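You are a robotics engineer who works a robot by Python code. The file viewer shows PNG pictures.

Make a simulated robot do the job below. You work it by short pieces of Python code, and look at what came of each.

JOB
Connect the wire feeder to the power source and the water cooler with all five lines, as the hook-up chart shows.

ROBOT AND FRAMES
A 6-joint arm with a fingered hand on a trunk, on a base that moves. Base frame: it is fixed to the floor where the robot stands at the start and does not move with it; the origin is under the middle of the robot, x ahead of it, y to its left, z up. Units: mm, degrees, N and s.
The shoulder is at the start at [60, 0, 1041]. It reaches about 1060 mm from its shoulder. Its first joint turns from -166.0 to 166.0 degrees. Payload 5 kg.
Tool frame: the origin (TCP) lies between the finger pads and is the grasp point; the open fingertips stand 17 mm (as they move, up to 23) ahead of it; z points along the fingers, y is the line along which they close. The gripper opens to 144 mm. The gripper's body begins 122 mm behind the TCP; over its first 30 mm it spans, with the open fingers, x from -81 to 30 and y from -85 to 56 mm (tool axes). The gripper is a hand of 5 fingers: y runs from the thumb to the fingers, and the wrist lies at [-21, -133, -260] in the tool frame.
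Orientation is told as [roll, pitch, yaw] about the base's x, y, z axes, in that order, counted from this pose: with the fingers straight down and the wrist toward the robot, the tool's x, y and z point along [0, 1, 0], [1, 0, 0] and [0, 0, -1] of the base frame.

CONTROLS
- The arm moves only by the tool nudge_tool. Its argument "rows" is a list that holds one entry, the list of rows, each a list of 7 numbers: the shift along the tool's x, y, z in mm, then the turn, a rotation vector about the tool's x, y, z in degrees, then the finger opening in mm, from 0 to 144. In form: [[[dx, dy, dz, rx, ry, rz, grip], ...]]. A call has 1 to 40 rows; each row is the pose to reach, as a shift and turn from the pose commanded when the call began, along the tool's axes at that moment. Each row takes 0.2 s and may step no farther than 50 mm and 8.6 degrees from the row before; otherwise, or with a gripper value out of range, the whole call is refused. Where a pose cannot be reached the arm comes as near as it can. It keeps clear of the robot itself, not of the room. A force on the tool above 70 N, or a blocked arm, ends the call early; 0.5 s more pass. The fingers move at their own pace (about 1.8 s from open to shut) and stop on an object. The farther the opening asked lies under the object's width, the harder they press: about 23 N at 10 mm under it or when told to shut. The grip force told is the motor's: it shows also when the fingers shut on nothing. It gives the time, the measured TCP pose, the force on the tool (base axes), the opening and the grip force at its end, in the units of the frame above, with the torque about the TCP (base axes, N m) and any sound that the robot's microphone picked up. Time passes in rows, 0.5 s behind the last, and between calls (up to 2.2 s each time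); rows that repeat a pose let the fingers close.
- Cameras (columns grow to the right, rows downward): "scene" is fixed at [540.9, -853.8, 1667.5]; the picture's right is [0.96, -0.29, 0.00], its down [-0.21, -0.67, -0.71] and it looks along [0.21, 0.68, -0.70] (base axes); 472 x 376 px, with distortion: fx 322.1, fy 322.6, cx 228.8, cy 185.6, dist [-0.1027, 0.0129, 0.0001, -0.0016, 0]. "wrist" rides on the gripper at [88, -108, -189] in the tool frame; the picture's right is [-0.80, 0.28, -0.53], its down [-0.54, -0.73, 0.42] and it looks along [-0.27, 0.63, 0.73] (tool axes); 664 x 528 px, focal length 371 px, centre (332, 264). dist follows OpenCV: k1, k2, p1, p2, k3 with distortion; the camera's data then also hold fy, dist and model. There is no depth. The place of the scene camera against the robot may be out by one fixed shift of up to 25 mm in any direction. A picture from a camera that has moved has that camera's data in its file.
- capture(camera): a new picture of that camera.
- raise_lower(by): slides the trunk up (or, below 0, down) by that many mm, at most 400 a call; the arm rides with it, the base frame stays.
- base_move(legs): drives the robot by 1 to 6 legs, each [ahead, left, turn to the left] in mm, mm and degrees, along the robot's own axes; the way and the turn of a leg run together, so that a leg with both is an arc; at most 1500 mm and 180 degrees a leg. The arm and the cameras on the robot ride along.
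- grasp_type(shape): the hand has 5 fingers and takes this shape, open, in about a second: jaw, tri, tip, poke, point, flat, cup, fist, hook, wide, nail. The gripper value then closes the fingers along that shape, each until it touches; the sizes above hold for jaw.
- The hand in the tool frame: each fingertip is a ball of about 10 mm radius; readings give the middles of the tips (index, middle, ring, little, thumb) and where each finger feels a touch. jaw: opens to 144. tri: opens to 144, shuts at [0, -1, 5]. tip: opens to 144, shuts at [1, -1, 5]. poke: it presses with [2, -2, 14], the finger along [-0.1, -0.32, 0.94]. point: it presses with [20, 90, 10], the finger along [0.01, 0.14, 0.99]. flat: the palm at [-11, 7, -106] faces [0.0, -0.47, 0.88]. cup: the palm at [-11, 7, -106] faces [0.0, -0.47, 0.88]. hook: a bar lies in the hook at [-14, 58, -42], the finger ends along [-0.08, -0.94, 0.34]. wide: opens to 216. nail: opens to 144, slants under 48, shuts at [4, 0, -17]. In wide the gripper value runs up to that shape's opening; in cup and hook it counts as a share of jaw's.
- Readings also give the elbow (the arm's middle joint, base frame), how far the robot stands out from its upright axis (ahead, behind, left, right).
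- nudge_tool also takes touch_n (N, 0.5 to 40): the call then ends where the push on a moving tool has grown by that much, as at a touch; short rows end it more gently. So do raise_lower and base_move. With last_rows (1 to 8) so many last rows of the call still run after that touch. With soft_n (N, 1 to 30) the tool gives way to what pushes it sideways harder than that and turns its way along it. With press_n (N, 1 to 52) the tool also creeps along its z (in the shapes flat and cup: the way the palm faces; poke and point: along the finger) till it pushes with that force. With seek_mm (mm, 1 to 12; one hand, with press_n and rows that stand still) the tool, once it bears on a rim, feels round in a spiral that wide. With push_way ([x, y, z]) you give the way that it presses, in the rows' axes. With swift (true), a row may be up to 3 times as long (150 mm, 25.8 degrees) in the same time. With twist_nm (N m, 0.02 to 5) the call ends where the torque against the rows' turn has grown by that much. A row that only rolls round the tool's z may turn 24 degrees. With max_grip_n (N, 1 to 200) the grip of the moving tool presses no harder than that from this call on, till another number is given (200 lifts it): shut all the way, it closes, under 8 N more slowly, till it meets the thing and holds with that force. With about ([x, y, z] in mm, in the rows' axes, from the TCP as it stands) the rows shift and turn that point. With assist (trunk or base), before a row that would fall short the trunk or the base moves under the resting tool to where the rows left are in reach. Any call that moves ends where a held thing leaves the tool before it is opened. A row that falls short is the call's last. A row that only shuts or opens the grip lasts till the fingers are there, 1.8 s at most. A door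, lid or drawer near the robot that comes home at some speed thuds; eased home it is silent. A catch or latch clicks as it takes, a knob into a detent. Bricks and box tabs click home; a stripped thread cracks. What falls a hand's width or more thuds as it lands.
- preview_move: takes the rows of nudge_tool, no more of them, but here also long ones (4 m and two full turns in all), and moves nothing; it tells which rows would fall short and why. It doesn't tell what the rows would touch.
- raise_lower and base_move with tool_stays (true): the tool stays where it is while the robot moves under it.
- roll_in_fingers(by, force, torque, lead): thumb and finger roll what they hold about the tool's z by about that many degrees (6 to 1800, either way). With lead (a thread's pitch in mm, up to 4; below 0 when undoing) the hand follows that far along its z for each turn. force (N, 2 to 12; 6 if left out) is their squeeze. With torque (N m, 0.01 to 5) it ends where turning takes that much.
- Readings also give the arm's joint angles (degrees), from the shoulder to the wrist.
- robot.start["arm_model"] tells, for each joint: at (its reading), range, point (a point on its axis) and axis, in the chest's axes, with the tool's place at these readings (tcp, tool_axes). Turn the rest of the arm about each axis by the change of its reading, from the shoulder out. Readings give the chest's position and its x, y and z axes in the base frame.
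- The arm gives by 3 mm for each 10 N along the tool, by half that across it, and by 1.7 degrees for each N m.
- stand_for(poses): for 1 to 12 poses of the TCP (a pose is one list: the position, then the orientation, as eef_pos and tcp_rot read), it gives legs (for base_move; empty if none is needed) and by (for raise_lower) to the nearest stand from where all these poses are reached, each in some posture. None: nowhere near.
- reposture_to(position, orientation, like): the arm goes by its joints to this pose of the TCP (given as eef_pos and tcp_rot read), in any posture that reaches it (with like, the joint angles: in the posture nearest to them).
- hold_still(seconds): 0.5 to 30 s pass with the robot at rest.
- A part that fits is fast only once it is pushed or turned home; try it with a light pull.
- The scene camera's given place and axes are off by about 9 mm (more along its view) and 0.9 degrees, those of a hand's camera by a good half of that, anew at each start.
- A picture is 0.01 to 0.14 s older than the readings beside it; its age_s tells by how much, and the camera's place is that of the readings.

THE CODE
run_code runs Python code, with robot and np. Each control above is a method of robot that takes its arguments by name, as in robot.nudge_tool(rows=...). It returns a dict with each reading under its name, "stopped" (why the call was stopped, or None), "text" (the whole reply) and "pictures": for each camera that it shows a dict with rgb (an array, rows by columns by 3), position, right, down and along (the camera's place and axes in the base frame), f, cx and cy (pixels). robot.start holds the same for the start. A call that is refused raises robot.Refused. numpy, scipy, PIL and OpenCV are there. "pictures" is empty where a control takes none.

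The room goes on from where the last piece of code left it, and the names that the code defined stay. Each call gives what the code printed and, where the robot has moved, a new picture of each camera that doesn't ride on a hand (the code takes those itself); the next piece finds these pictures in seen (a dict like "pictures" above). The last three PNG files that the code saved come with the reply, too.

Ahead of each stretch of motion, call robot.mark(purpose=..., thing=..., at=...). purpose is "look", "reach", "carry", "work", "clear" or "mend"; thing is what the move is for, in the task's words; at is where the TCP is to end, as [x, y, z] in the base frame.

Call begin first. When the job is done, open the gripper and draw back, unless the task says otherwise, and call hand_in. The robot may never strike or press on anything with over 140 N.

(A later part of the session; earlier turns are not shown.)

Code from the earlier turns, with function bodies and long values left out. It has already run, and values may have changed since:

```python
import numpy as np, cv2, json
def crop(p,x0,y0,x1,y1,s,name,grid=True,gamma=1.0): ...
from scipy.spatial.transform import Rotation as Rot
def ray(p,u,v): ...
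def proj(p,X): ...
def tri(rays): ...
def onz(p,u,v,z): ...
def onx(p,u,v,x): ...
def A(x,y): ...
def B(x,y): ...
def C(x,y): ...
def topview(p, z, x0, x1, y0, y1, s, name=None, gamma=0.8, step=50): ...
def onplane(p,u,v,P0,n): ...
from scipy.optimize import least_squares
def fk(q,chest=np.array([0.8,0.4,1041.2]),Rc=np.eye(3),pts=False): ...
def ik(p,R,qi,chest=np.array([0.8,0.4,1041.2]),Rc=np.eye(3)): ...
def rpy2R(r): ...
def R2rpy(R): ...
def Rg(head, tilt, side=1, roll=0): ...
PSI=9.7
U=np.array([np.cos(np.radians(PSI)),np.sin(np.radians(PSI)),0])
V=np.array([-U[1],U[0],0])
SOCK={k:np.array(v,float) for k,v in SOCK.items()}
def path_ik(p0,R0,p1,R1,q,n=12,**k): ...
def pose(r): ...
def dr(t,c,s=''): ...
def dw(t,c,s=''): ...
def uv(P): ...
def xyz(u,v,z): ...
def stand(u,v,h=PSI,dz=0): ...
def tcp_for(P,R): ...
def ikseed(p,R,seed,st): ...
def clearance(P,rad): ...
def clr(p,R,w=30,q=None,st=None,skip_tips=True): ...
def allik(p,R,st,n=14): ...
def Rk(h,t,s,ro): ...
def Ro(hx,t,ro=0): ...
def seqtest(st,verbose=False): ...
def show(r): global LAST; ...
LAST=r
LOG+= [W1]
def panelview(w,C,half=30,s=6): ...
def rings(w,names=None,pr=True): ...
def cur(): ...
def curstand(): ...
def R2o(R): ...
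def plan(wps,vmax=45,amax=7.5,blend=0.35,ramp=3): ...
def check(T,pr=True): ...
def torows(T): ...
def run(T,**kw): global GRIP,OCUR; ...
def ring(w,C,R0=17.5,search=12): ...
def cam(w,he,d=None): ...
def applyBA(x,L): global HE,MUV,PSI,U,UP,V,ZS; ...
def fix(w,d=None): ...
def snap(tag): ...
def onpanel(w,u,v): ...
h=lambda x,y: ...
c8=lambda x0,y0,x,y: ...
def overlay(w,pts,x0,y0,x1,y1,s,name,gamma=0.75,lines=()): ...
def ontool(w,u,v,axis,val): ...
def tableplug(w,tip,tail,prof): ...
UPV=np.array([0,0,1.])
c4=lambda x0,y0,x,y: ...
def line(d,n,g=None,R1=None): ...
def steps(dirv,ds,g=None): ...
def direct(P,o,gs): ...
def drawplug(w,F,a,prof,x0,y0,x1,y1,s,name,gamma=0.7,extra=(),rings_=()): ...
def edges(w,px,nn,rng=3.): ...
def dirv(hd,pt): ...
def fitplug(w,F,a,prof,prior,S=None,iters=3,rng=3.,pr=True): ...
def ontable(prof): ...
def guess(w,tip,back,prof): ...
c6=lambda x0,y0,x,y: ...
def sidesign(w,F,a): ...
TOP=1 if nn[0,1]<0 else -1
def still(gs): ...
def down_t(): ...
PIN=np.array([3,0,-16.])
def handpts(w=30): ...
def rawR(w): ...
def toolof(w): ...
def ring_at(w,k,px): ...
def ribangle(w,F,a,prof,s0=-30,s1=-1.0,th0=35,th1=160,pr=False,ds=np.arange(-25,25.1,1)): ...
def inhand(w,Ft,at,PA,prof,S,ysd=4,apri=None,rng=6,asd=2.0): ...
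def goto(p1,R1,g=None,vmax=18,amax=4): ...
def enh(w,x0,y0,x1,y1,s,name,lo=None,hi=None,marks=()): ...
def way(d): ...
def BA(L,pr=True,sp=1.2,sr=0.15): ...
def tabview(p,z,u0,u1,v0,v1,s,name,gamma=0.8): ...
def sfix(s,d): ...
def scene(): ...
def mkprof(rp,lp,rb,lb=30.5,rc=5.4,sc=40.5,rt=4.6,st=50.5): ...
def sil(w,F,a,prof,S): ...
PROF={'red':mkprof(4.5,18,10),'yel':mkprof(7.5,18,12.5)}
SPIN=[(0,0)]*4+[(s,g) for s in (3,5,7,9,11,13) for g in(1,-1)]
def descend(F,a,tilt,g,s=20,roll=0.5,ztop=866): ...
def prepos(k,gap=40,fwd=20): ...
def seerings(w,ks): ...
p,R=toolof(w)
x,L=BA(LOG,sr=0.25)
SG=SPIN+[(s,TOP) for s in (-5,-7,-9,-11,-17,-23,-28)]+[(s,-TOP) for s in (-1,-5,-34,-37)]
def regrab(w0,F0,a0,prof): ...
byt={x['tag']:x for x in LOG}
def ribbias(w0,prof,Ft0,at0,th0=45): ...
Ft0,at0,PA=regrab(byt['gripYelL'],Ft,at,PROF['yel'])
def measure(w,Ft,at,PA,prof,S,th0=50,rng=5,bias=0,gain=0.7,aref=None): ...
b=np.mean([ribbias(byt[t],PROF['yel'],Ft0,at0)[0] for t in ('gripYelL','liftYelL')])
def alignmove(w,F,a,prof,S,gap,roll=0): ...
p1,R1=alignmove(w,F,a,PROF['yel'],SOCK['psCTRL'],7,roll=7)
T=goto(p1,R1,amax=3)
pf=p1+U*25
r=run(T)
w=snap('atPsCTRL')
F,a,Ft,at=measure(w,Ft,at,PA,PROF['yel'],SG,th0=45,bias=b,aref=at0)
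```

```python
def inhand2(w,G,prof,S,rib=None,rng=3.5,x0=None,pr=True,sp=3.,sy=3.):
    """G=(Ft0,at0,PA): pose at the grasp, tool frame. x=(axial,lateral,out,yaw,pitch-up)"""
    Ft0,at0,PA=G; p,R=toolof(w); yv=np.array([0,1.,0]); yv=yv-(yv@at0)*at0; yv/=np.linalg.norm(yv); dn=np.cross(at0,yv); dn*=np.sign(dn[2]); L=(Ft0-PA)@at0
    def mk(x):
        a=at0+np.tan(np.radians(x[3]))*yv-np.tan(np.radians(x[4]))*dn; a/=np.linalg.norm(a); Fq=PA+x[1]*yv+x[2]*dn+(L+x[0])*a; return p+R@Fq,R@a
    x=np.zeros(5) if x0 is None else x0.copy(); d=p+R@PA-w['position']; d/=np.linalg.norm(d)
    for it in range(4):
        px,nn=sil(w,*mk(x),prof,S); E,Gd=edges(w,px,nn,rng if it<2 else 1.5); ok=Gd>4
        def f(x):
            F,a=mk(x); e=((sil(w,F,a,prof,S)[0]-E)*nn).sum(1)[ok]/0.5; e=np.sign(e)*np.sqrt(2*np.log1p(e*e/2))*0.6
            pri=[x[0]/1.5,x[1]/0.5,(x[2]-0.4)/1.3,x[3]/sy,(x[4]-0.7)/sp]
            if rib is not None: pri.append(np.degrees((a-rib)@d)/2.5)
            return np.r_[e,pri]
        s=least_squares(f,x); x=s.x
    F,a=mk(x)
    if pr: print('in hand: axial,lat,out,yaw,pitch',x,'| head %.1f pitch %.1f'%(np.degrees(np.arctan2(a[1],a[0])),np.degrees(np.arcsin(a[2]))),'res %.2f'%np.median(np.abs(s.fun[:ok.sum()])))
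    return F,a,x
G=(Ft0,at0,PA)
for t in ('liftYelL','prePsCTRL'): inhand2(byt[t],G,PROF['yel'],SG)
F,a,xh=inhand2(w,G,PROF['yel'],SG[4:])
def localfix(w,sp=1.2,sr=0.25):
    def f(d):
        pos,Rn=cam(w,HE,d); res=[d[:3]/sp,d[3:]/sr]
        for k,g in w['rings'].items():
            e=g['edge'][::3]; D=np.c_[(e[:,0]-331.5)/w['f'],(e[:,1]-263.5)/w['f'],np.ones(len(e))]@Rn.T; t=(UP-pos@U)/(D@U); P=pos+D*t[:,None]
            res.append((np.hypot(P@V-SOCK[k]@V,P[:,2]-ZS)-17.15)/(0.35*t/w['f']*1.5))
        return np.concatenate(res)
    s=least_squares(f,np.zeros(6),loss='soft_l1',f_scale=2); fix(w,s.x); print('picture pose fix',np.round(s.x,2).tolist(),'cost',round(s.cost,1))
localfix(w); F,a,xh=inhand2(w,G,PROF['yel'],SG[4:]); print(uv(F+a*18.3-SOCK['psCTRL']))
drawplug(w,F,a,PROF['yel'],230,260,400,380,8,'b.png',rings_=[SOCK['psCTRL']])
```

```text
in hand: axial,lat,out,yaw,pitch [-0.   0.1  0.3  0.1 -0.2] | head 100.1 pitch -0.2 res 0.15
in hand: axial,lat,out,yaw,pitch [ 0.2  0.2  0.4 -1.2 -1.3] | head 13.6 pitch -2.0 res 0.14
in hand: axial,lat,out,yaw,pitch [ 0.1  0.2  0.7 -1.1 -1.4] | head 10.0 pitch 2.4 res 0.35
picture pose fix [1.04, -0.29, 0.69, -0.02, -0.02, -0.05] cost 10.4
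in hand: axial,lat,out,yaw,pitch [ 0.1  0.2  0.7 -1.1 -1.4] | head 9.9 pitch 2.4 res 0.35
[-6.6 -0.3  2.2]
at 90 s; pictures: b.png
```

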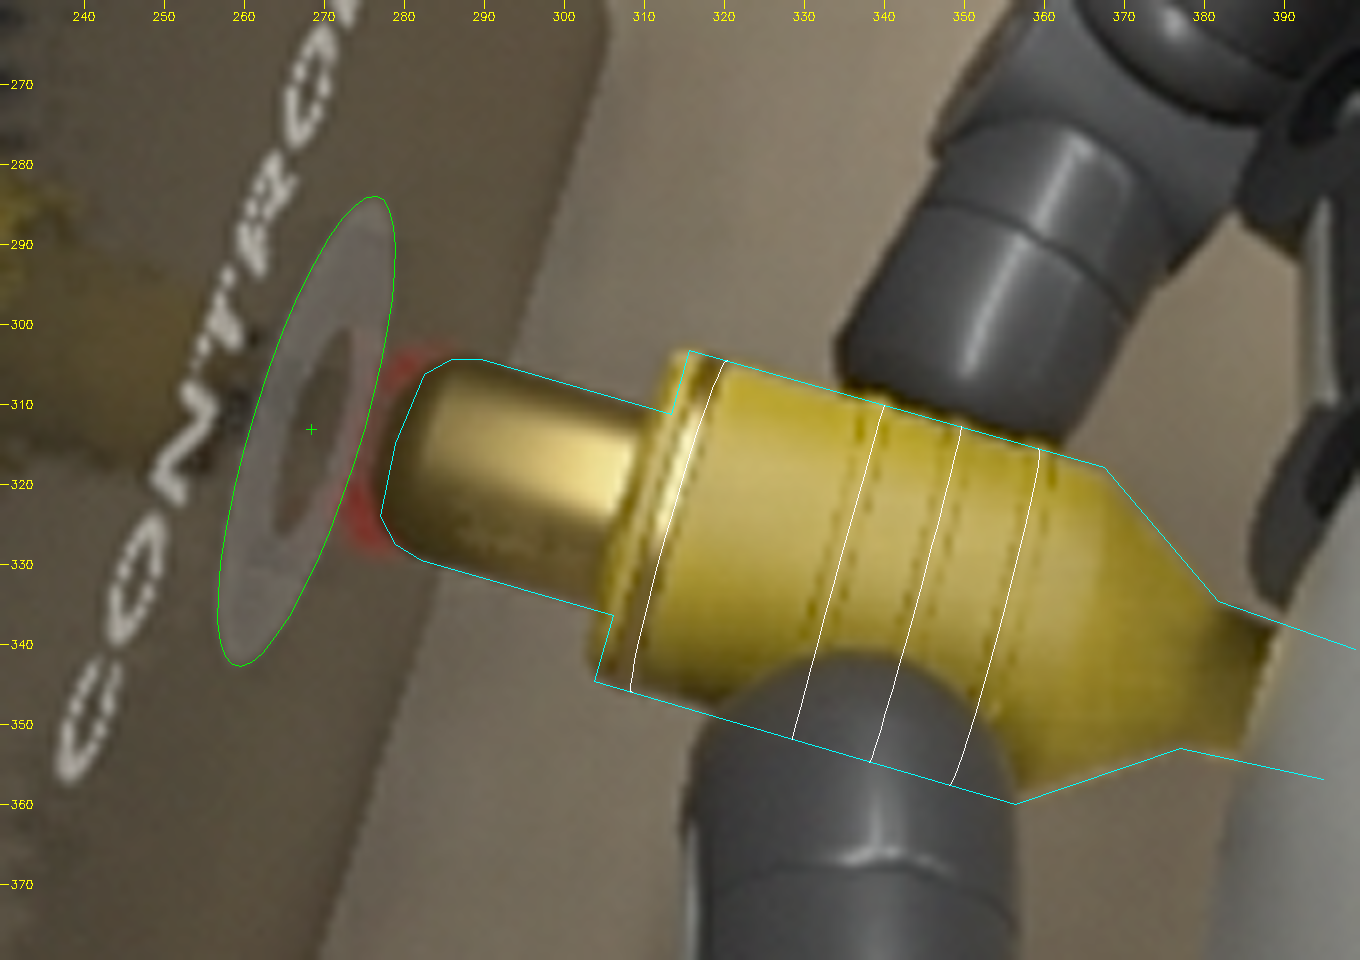

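```python
def feed(w,F,a,prof,k,gap=2.5,dz=0,touch=4):
    p1,R1=alignmove(w,F,a,prof,SOCK[k]+UPV*dz,gap); o=R2o(R1); p,R=cur()
    Rh=Rot.from_rotvec(Rot.from_matrix(R1@R.T).as_rotvec()*0.6).as_matrix()@R
    T=[(p+(p1-p)*0.6,Rh,0,o)]+[(p1+U*s,R1,0,o) for s in (0,1.5,3,5,7,9.5,12,14.5,17,19,21)]
    pt,Rt=toolof(w); tipT=Rt.T@(F+a*prof[0,0]-pt)
    global DEPTH0; DEPTH0=(p1+R1@tipT)@U+gap,tipT
    r=run(T,touch_n=touch); print('depth',depth()); return r
def depth(): p,R=cur(); return round((p+R@DEPTH0[1])@U-DEPTH0[0],1)
robot.mark(purpose="work",thing="yellow line, left plug into power source CONTROL",at=(SOCK['psCTRL']-20*U).tolist())
r=feed(w,F,a,PROF['yel'],'psCTRL'); w=snap('feedPsCTRL'); crop(w,230,260,400,380,8,'b.png',gamma=0.7)
```

```text
tip now rel socket (u,v,z) [-6.6 -0.3  2.2] turn 2.4
{'stopped': "stopped in row 8: the force on the tool changed by as much as was asked; the commanded pose now lies on the row's line, as far along as the tool got", 'eef_pos': [869.0, 253.7, 908.7], 'tcp_rot': [26.1, 21.0, -82.2], 'ft_force': [-1.4, 1.9, 1.0], 'moment': [-0.02, -0.07, 0.1], 'grip_width': 16.1, 'grasp_force': 22.4, 'joint angles': [-42.3, 27.6, 0.0, 66.3, -56.0, 95.4, 111.9]}
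   extra {'touch': [[2.9, 11.3, -14.8], None, None, None, [3.4, -12.8, -17.1]], "joints allow a turn about the tool's z of": [100.0, -100.0], 'stopped in row 8': "the force on the tool changed by as much as was asked; the commanded pose now lies on the row's line, as far along as the tool got"}
   pinch uv [895.4  92.6 923.3] o [ 7.8 26.1 21. ] aim [909.9  92.  922.2] [ 7.6 25.9 21.1]
depth 4.0
at 93 s; pictures: scene, b.png
```

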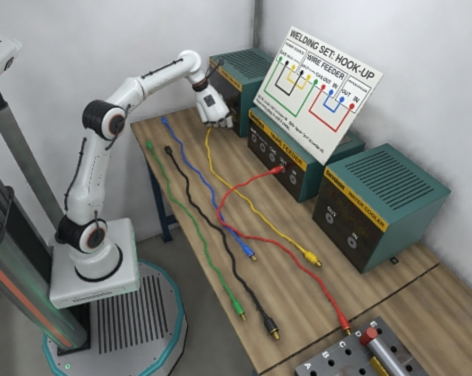

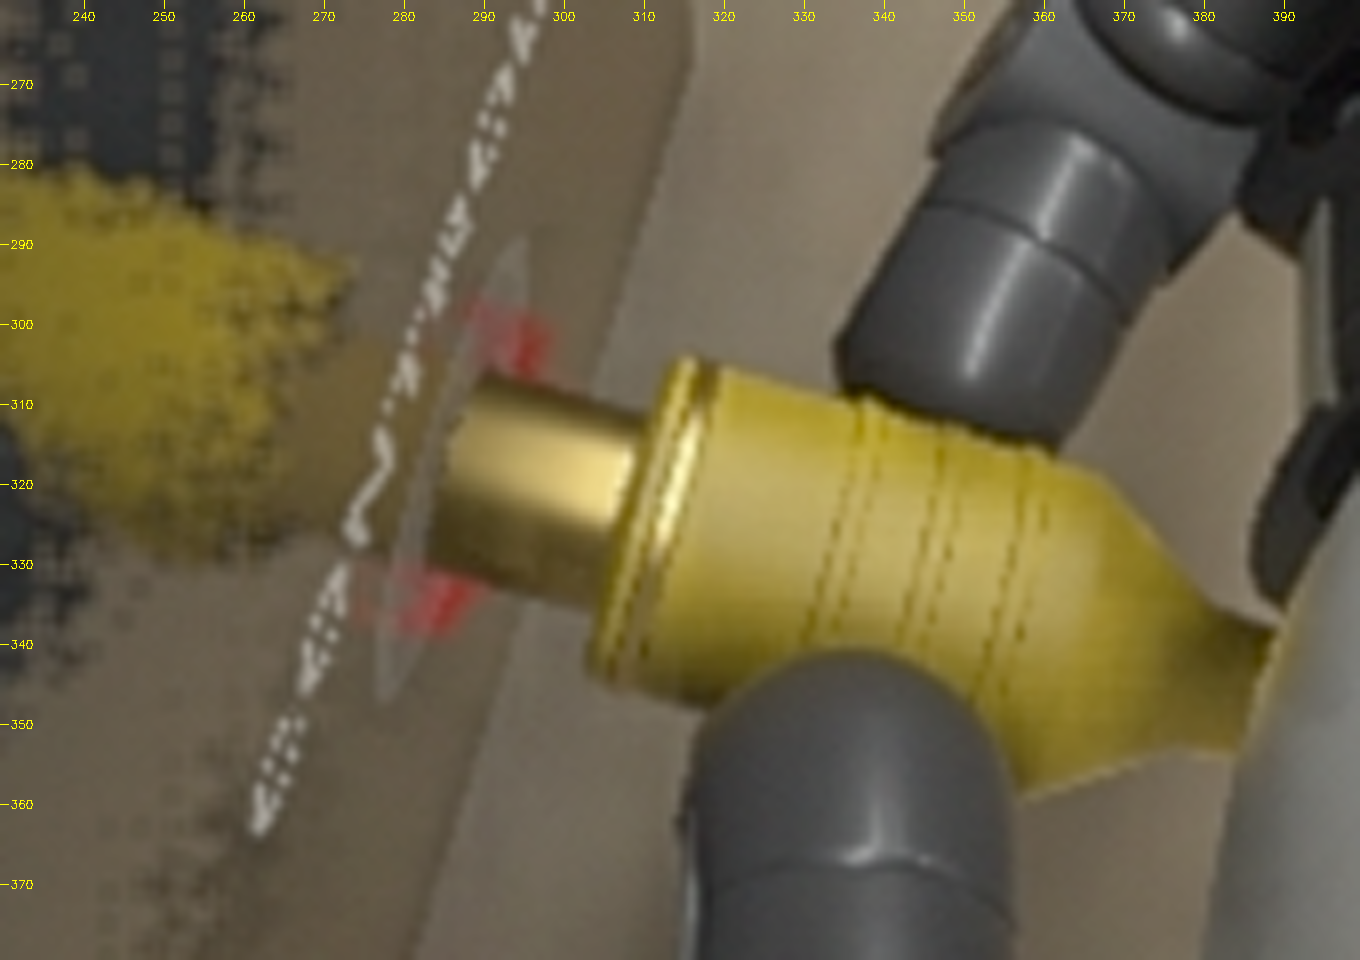

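```python
r=run(steps(U,[1.5,3,5,7,9,11,13,15,17,19,21]),touch_n=18,soft_n=2); print('depth',depth()); w=snap('pushPsCTRL'); crop(w,260,260,400,380,9,'b.png',gamma=0.7)
```

```text
{'stopped': "stopped in row 10: the force on the tool changed by as much as was asked; the commanded pose now lies on the row's line, as far along as the tool got", 'eef_pos': [878.5, 254.7, 910.4], 'tcp_rot': [26.4, 21.0, -82.7], 'ft_force': [-6.2, 0.3, 3.9], 'moment': [-0.07, -0.1, 0.03], 'grip_width': 16.6, 'grasp_force': 22.7, 'joint angles': [-41.9, 29.2, 0.0, 63.9, -56.4, 96.4, 111.4]}
   extra {'touch': [[2.7, 10.9, -14.6], None, None, None, [1.0, -12.7, -17.2]], "joints allow a turn about the tool's z of": [80.0, -100.0], 'stopped in row 10': "the force on the tool changed by as much as was asked; the commanded pose now lies on the row's line, as far along as the tool got"}
   pinch uv [904.8  92.  925. ] o [ 7.3 26.4 21. ] aim [916.4  92.6 923.3] [ 7.8 26.1 21. ]
depth 13.4
at 95 s; pictures: scene, b.png
```

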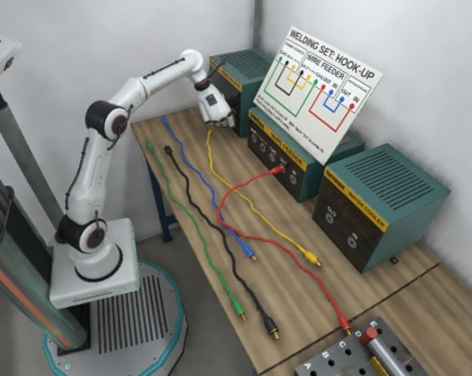

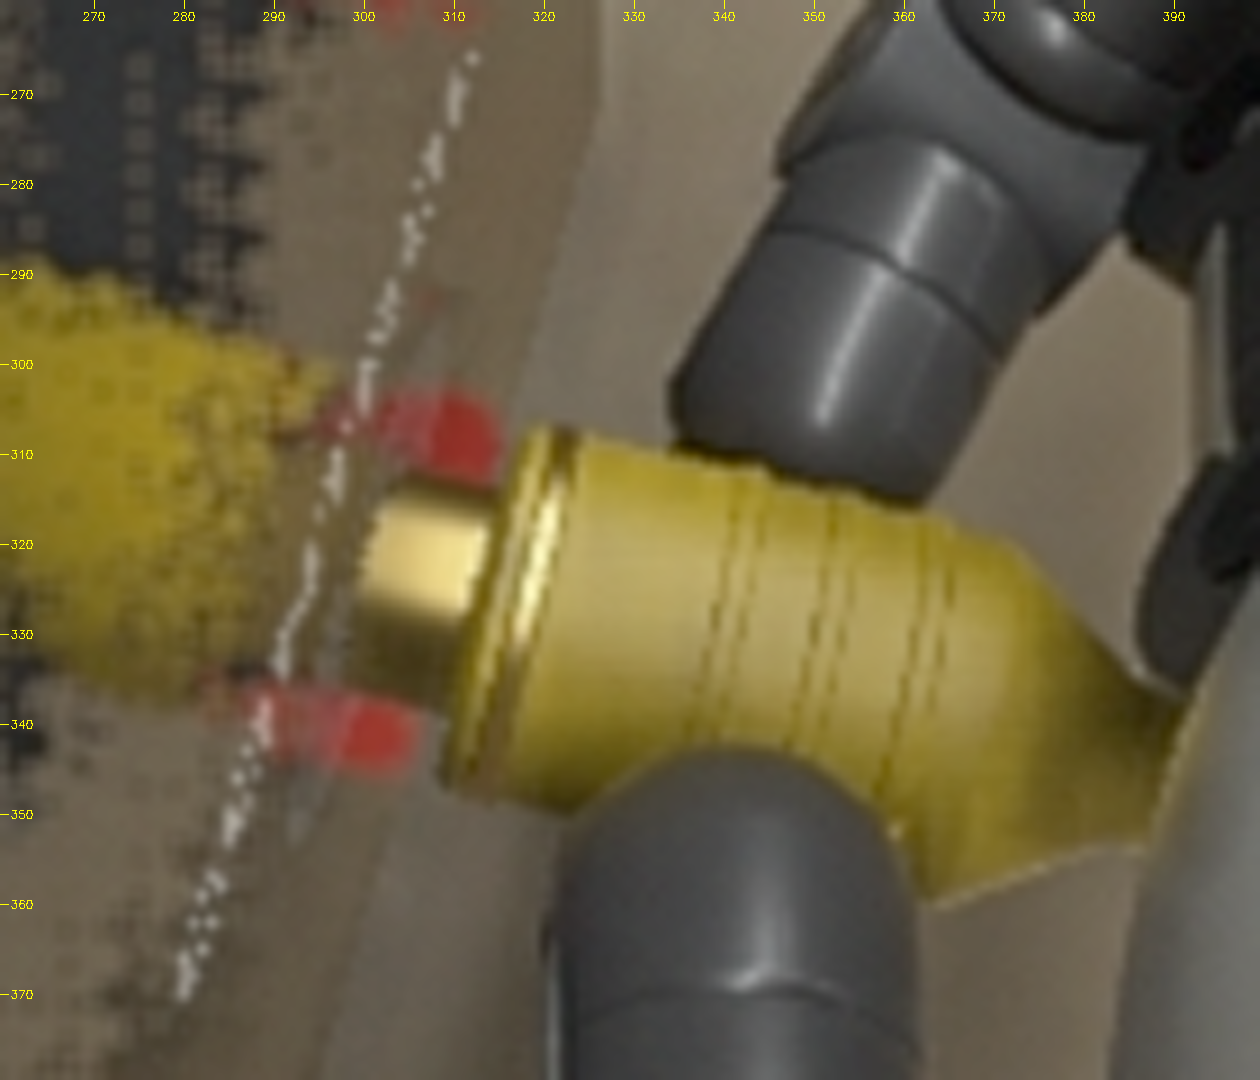

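```python
def presshome(up,side=0,n=18,rows=(0.2,0.4,0.6,0.8,1,1,1,1)):
    P=cur()[0].copy(); d=UPV*up+V*side
    r=robot.nudge_tool(rows=[torows(steps(d,rows))],press_n=n,push_way=way(U)); show(r); f=np.array(r['ft_force']); print('moved',uv(cur()[0]-P),'force uvz',uv(f),'depth',depth(),'heard',r.get('heard')); return r
r=presshome(5.5,1.0); w=snap('homePsCTRL'); crop(w,260,260,400,380,9,'b.png',gamma=0.7)
```

```text
{'stopped': None, 'eef_pos': [881.2, 256.3, 913.8], 'tcp_rot': [25.8, 21.2, -83.2], 'ft_force': [-15.3, -5.3, -1.8], 'moment': [0.04, -0.1, -0.13], 'grip_width': 16.1, 'grasp_force': 22.9, 'joint angles': [-41.7, 30.3, 0.0, 61.6, -56.7, 98.0, 110.2]}
   extra {'mean force': [-14.07, -5.4, -2.4], 'touch': [[3.4, 11.4, -15.0], None, None, None, [0.3, -11.2, -16.7]], "joints allow a turn about the tool's z of": [40.0, -100.0]}
moved [2.9 1.1 3.4] force uvz [-16.   -2.5  -1.8] depth 16.5 heard None
at 97 s; pictures: scene, b.png
```

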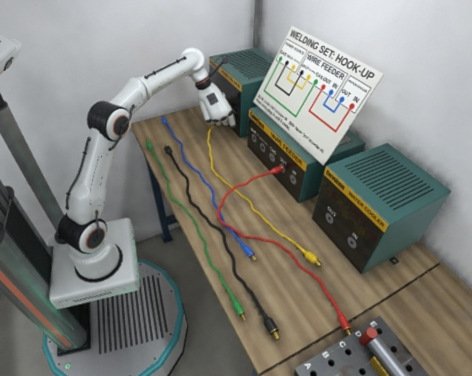

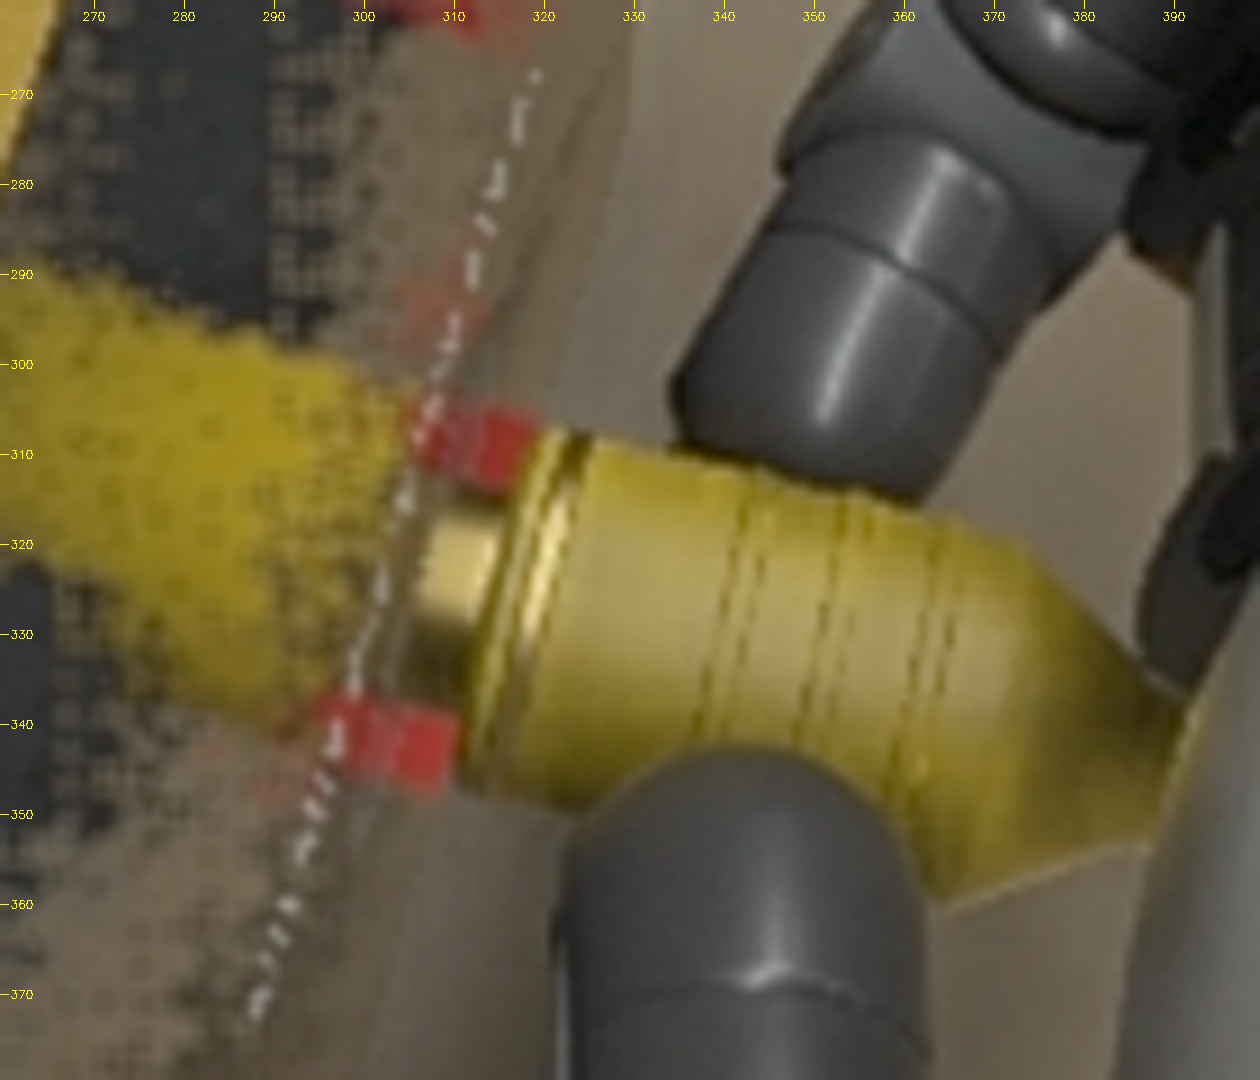

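```python
r=presshome(-2.0,-2.0,n=21,rows=(0.25,0.5,0.75,1,1,1,1)); w=snap('home2PsCTRL'); crop(w,260,260,400,380,9,'b.png',gamma=0.7)
```

```text
{'stopped': None, 'eef_pos': [882.8, 256.5, 912.7], 'tcp_rot': [26.2, 21.2, -83.2], 'ft_force': [-18.6, -3.1, 1.2], 'moment': [0.02, -0.23, -0.19], 'grip_width': 16.4, 'grasp_force': 23.2, 'joint angles': [-41.6, 30.5, 0.0, 61.4, -56.6, 97.7, 110.2]}
   extra {'mean force': [-19.25, -2.7, 0.42], 'touch': [[2.6, 11.5, -14.2], None, None, None, [-1.9, -12.0, -18.5]], "joints allow a turn about the tool's z of": [40.0, -100.0]}
moved [ 1.6 -0.1 -1.1] force uvz [-18.9   0.2   1.2] depth 18.0 heard None
at 98 s; pictures: scene, b.png
```

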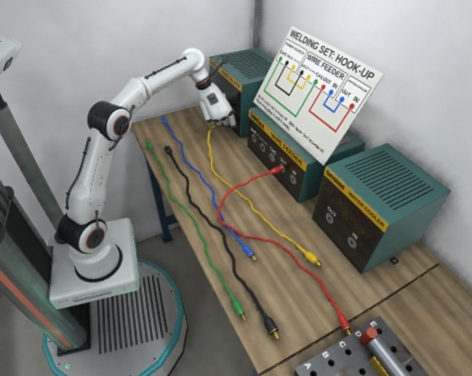

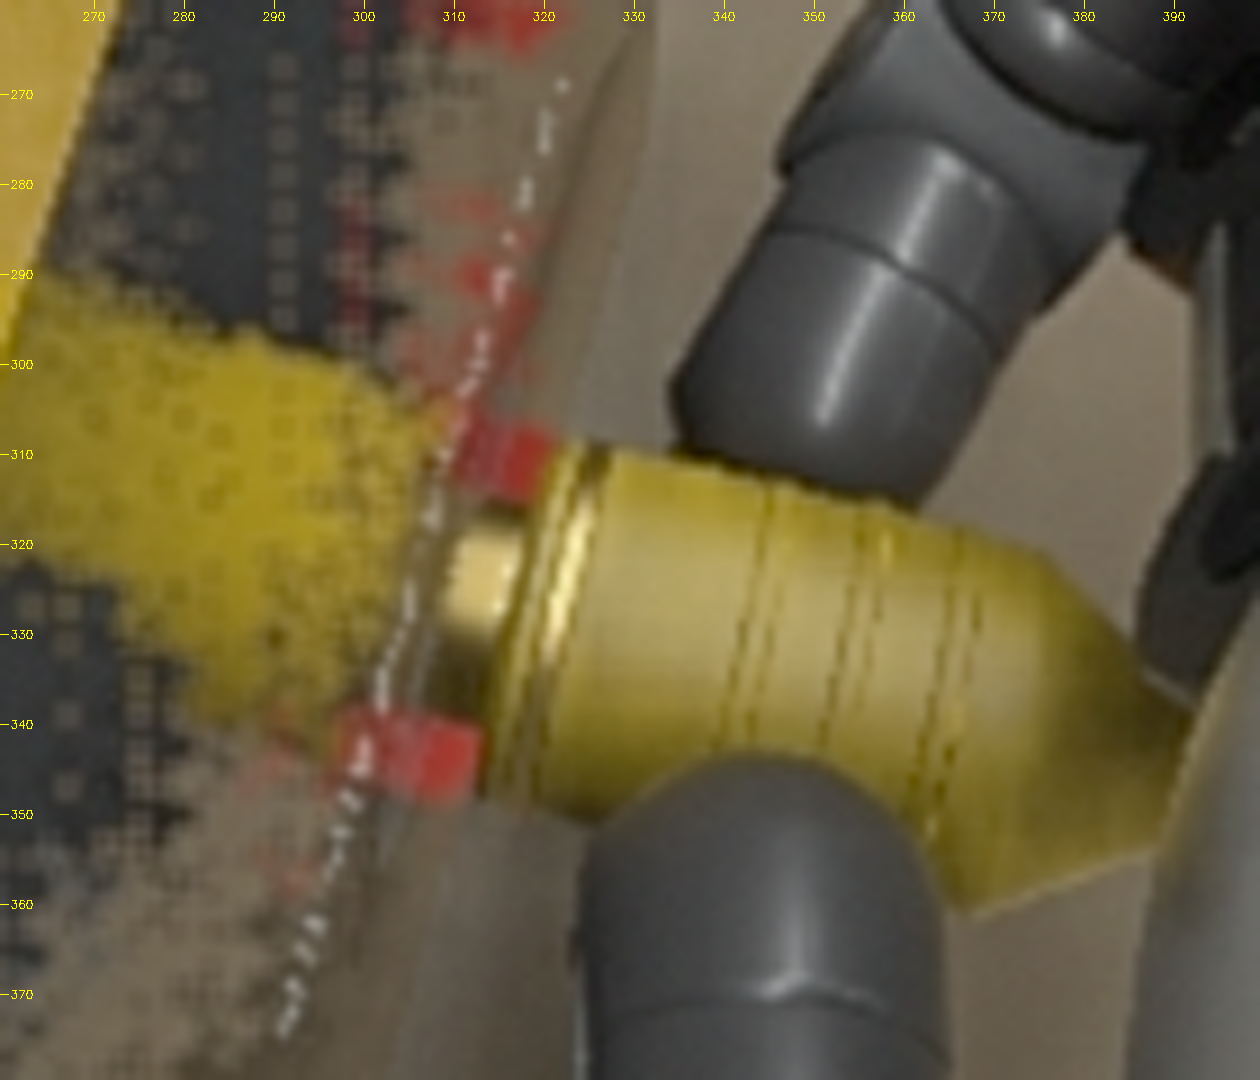

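```python
def wrench(k,r=None,inside=5):
    r=r or LAST; p=np.array(r['eef_pos']); F_=np.array(r['ft_force']); M=np.array(r['moment'])*1000+np.cross(p-(SOCK[k]+U*inside),F_); print('F uvz',uv(F_),'M about hole uvz (N mm)',np.round(uv(M))); return uv(F_),uv(M)
byt={x['tag']:x for x in LOG}
for t in ('pushOUT','push2','relieve','push3'): print(t,end=' '); wrench('fOUT',byt[t]['r'])
for t in ('pushPsCTRL','homePsCTRL','home2PsCTRL'): print(t,end=' '); wrench('psCTRL',byt[t]['r'])
r=presshome(1.5,3.0,n=23,rows=(0.35,0.7,1,1,1)); wrench('psCTRL'); w=snap('home3PsCTRL'); crop(w,260,260,400,380,9,'b.png',gamma=0.7)
```

```text
pushOUT F uvz [-7.6  1.2  1.9] M about hole uvz (N mm) [ 26.  39. -90.]
push2 F uvz [-19.7   3.9   7.8] M about hole uvz (N mm) [  85.  135. -226.]
relieve F uvz [-8.7  0.9  0.5] M about hole uvz (N mm) [  -2.  -17. -128.]
push3 F uvz [-12.8   0.9  -1. ] M about hole uvz (N mm) [  24.  -55. -119.]
pushPsCTRL F uvz [-6.1  1.4  3.9] M about hole uvz (N mm) [-60.  86.  10.]
homePsCTRL F uvz [-16.   -2.5  -1.8] M about hole uvz (N mm) [ -6. -10. -13.]
home2PsCTRL F uvz [-18.9   0.2   1.2] M about hole uvz (N mm) [ -14.  -23. -126.]
{'stopped': None, 'eef_pos': [886.8, 258.9, 913.6], 'tcp_rot': [25.9, 21.2, -83.3], 'ft_force': [-18.9, -6.9, -1.7], 'moment': [0.07, -0.22, -0.18], 'grip_width': 16.3, 'grasp_force': 22.8, 'joint angles': [-41.5, 31.5, 0.0, 59.9, -56.9, 98.5, 109.5]}
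   extra {'mean force': [-17.94, -6.5, -1.53], 'touch': [[3.1, 10.7, -14.8], None, None, None, [-1.0, -12.4, -17.8]], "joints allow a turn about the tool's z of": [40.0, -100.0], 'heard': 'snap'}
moved [4.4 1.7 0.9] force uvz [-19.8  -3.5  -1.7] depth 22.4 heard snap
F uvz [-19.8  -3.5  -1.7] M about hole uvz (N mm) [ -9. -84. -17.]
at 100 s; pictures: scene, b.png
```

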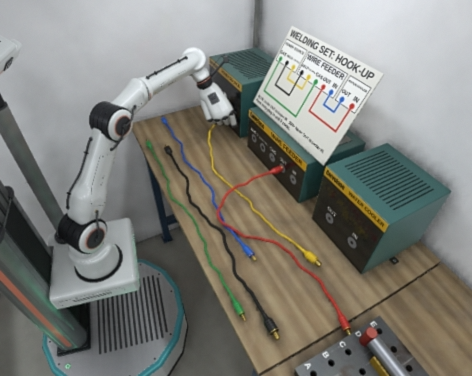

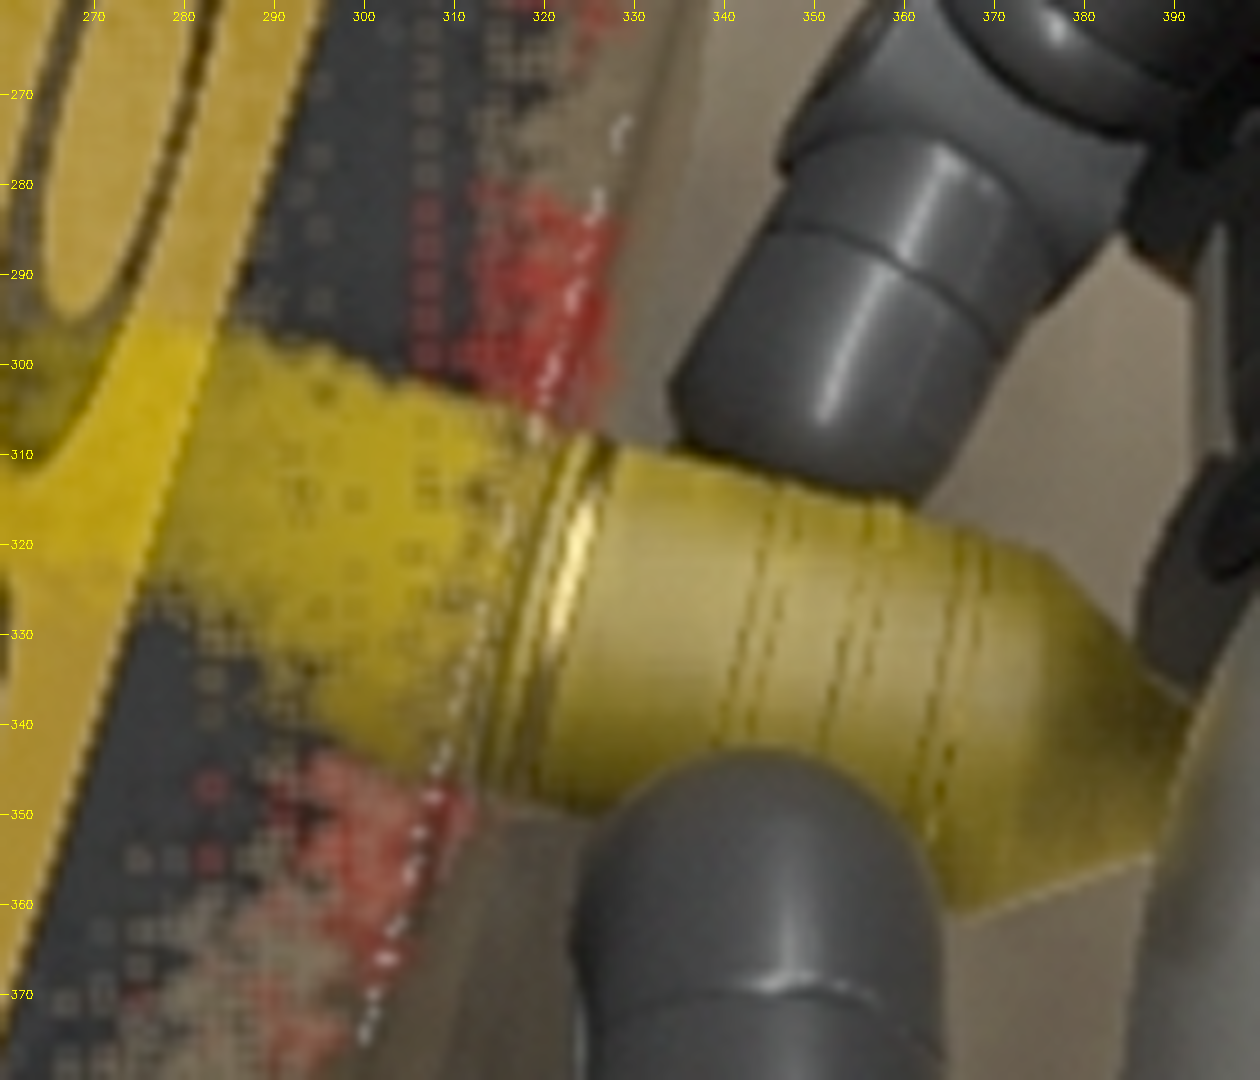

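```python
def pullcheck(k):
    f=uv(np.array(LAST['ft_force'])); P=cur()[0].copy(); back=-f[0]/2.2+3.0; lat=V*f[1]/2.5+UPV*f[2]/1.8
    p,R=cur(); o=R2o(R); T=[(p+(-U*back+lat)*s,R,0,o) for s in (0.35,0.7,1,1,1)]
    r=run(T); print('pull: moved',uv(cur()[0]-P),'mean force uvz',uv(np.array(r['mean force']))); return r
r=pullcheck('psCTRL'); w=snap('pullPsCTRL'); crop(w,260,260,400,380,7,'b.png',gamma=0.7)
```

```text
{'stopped': None, 'eef_pos': [884.3, 256.8, 912.4], 'tcp_rot': [26.1, 20.9, -82.4], 'ft_force': [6.1, 3.0, 1.7], 'moment': [-0.1, 0.04, 0.15], 'grip_width': 15.3, 'grasp_force': 23.0, 'joint angles': [-41.6, 30.2, 0.0, 61.9, -56.7, 97.3, 110.0]}
   extra {'mean force': [5.77, 3.49, 1.53], 'touch': [[2.8, 9.5, -15.3], None, None, None, [1.2, -12.3, -17.5]], "joints allow a turn about the tool's z of": [50.0, -100.0]}
   pinch uv [911.   93.  927.1] o [ 7.6 26.1 20.9] aim [901.8  93.2 927.3] [ 6.7 25.9 21.2]
pull: moved [-2.8 -1.6 -1.2] mean force uvz [6.3 2.4 1.5]
at 101 s; pictures: scene, b.png
```

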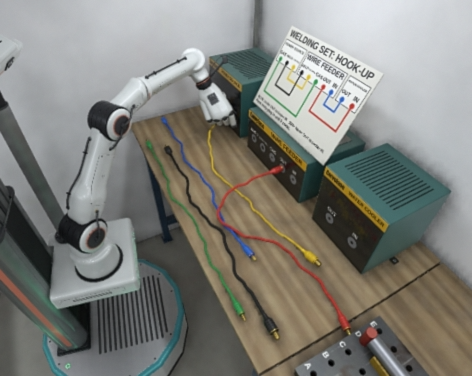

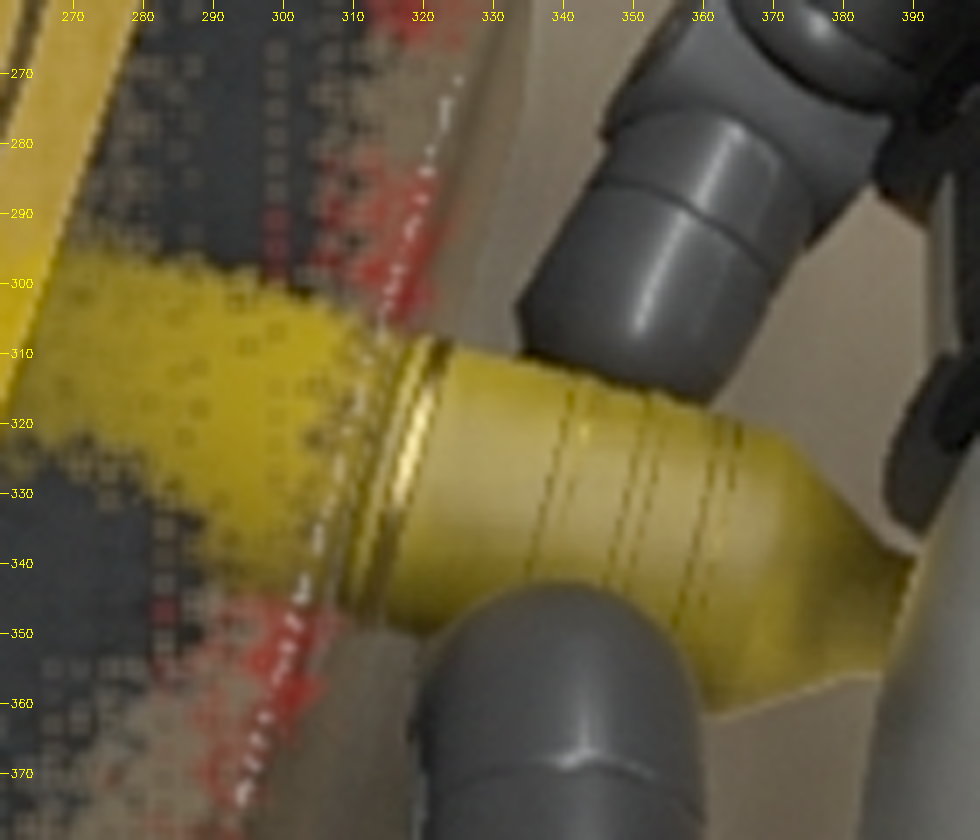

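```python
S=scene(); tabview(S,857,500,980,-880,400,1.2,'a.png'); crop(S,280,230,400,370,9,'b.png',gamma=0.8)
```

```text
at 101 s; pictures: a.png, b.png
```

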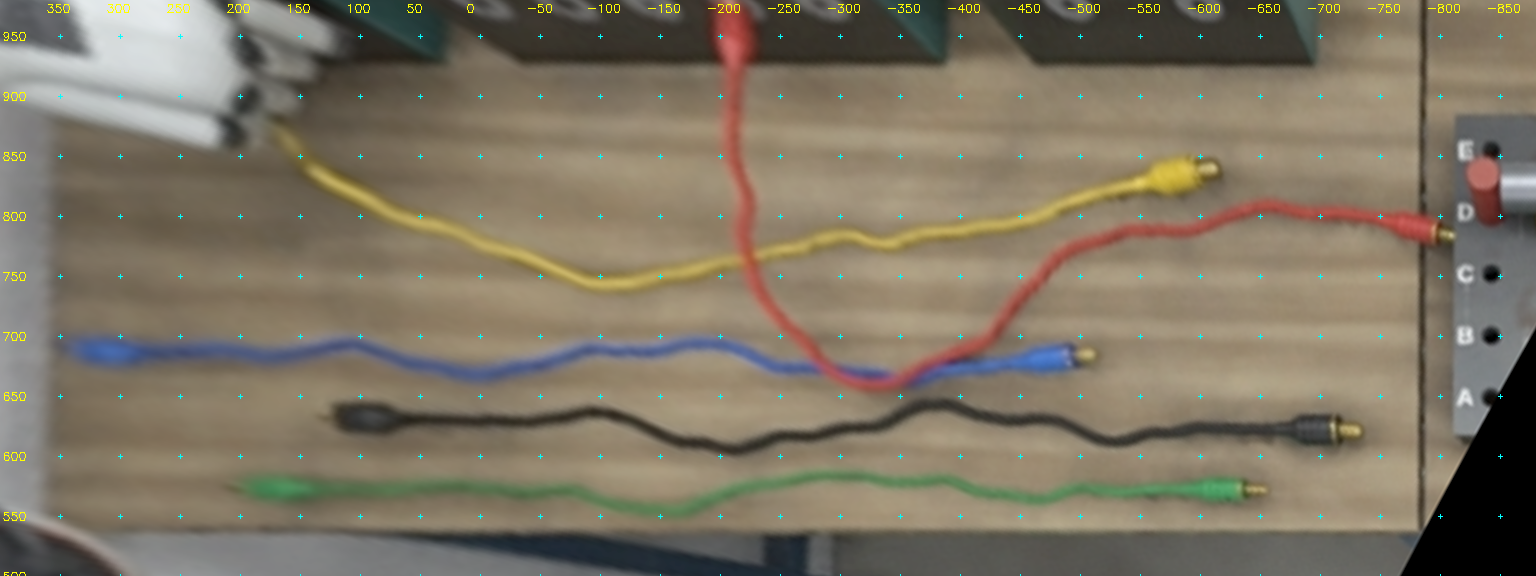

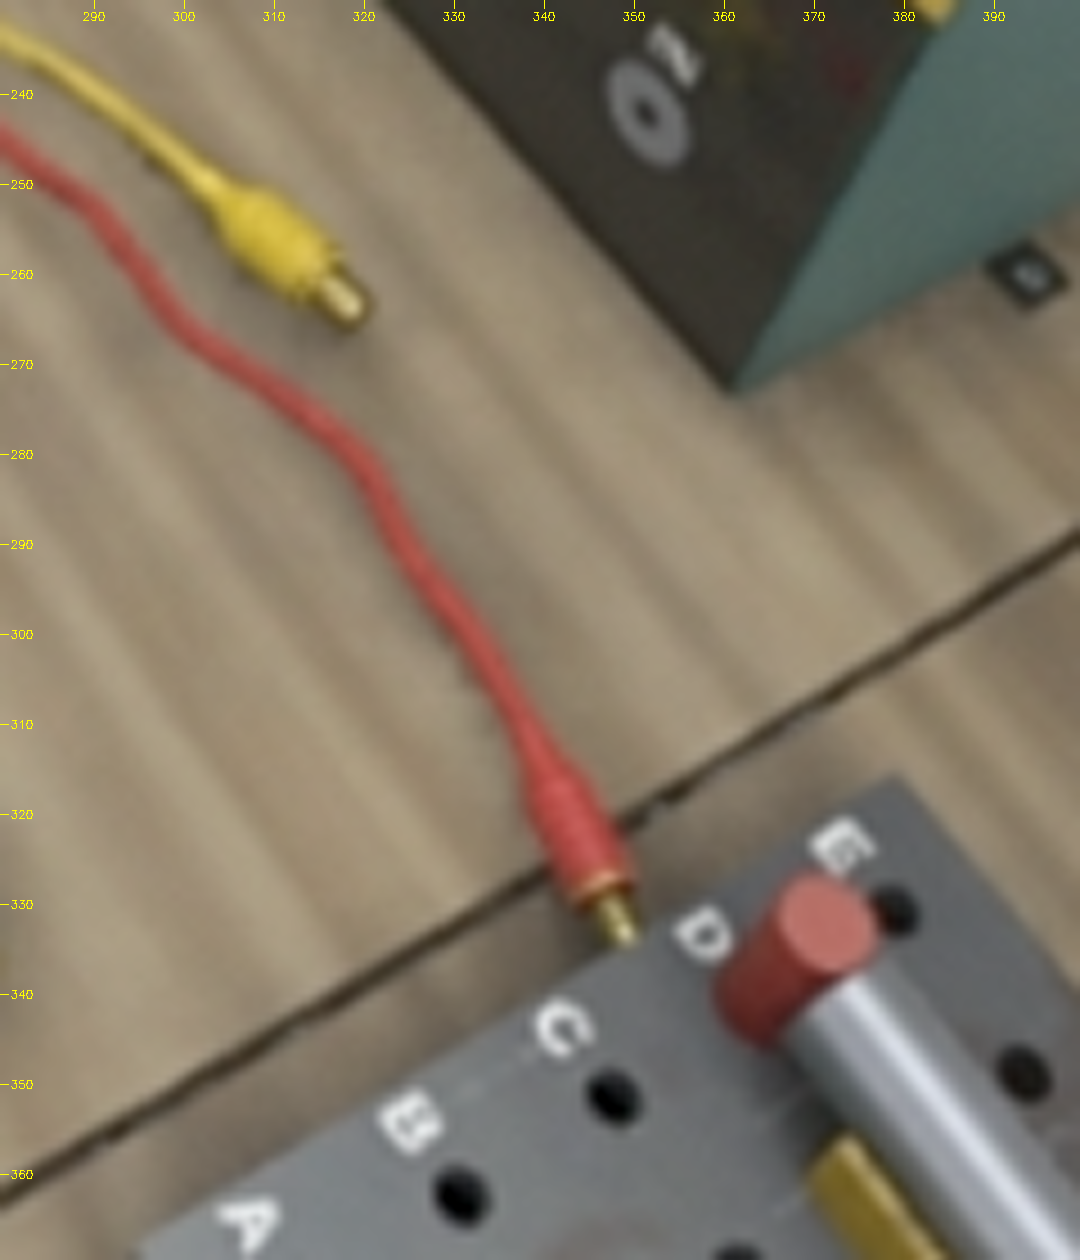

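```python
def release(g,thing,to):
    p,R=cur(); robot.mark(purpose="clear",thing=thing,at=np.array(to).tolist()); return run([(p,R,g,R2o(R))])
p,R=cur(); P=p+R@PIN; o=R2o(R)
release(44,"yellow line, left plug",P+UPV*40-U*15)
Pb=xyz(686,302,860)
T=plan([(P+R@np.array([0,0,-1.])*45,o,44),(xyz(760,210,985),(60,24,6),38),(Pb+UPV*45,(100,22,0),33)],vmax=42); check(T)
robot.mark(purpose="reach",thing="blue line, left plug",at=(Pb-Ro(100,22,0)@PIN).tolist())
r=run(T); w=snap('aboveBluL'); seerings(w,SOCK); crop(w,0,0,664,528,2,'a.png',gamma=0.7); crop(w,250,290,410,420,8,'b.png',gamma=0.7)
```

```text
{'stopped': None, 'eef_pos': [885.4, 257.3, 913.3], 'tcp_rot': [26.0, 21.0, -82.8], 'ft_force': [0.4, 0.2, -0.5], 'moment': [0.01, 0.02, -0.01], 'grip_width': 43.3, 'grasp_force': 0.1, 'joint angles': [-41.5, 30.5, 0.0, 61.4, -56.7, 97.6, 109.9]}
   extra {'mean force': [0.7, -0.37, 0.61], "joints allow a turn about the tool's z of": [50.0, -100.0]}
   pinch uv [912.1  93.3 928. ] o [ 7.2 26.  21. ] aim [911.   93.  927.1] [ 7.6 26.1 20.9]
rows 16 maxstep 6 err 0.0 q5min 42 clear (15.0, 'PS', 1) qend [-61.   5. 103. -39.  42.  65.]
{'stopped': None, 'eef_pos': [617.0, 419.9, 890.5], 'tcp_rot': [22.2, 0.2, 10.0], 'ft_force': [-0.6, 0.5, -0.7], 'moment': [0.0, 0.01, -0.01], 'grip_width': 32.8, 'grasp_force': 0.1, 'joint angles': [-61.0, 4.4, 0.0, 103.1, -38.7, 41.9, 64.9]}
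   extra {"joints allow a turn about the tool's z of": [110.0, -20.0]}
   pinch uv [680.9 302.4 906.4] o [100.   22.2   0.2] aim [686. 302. 905.] [100.  22.   0.]
  psGAS [442.8 110.6] [930.1 275.9 921.9] R 17.20 rms 0.05 n 72
  psWELD [533.6 142.3] [930.1 186.  921.7] R 17.19 rms 0.04 n 43
at 107 s; pictures: scene, a.png, b.png
```

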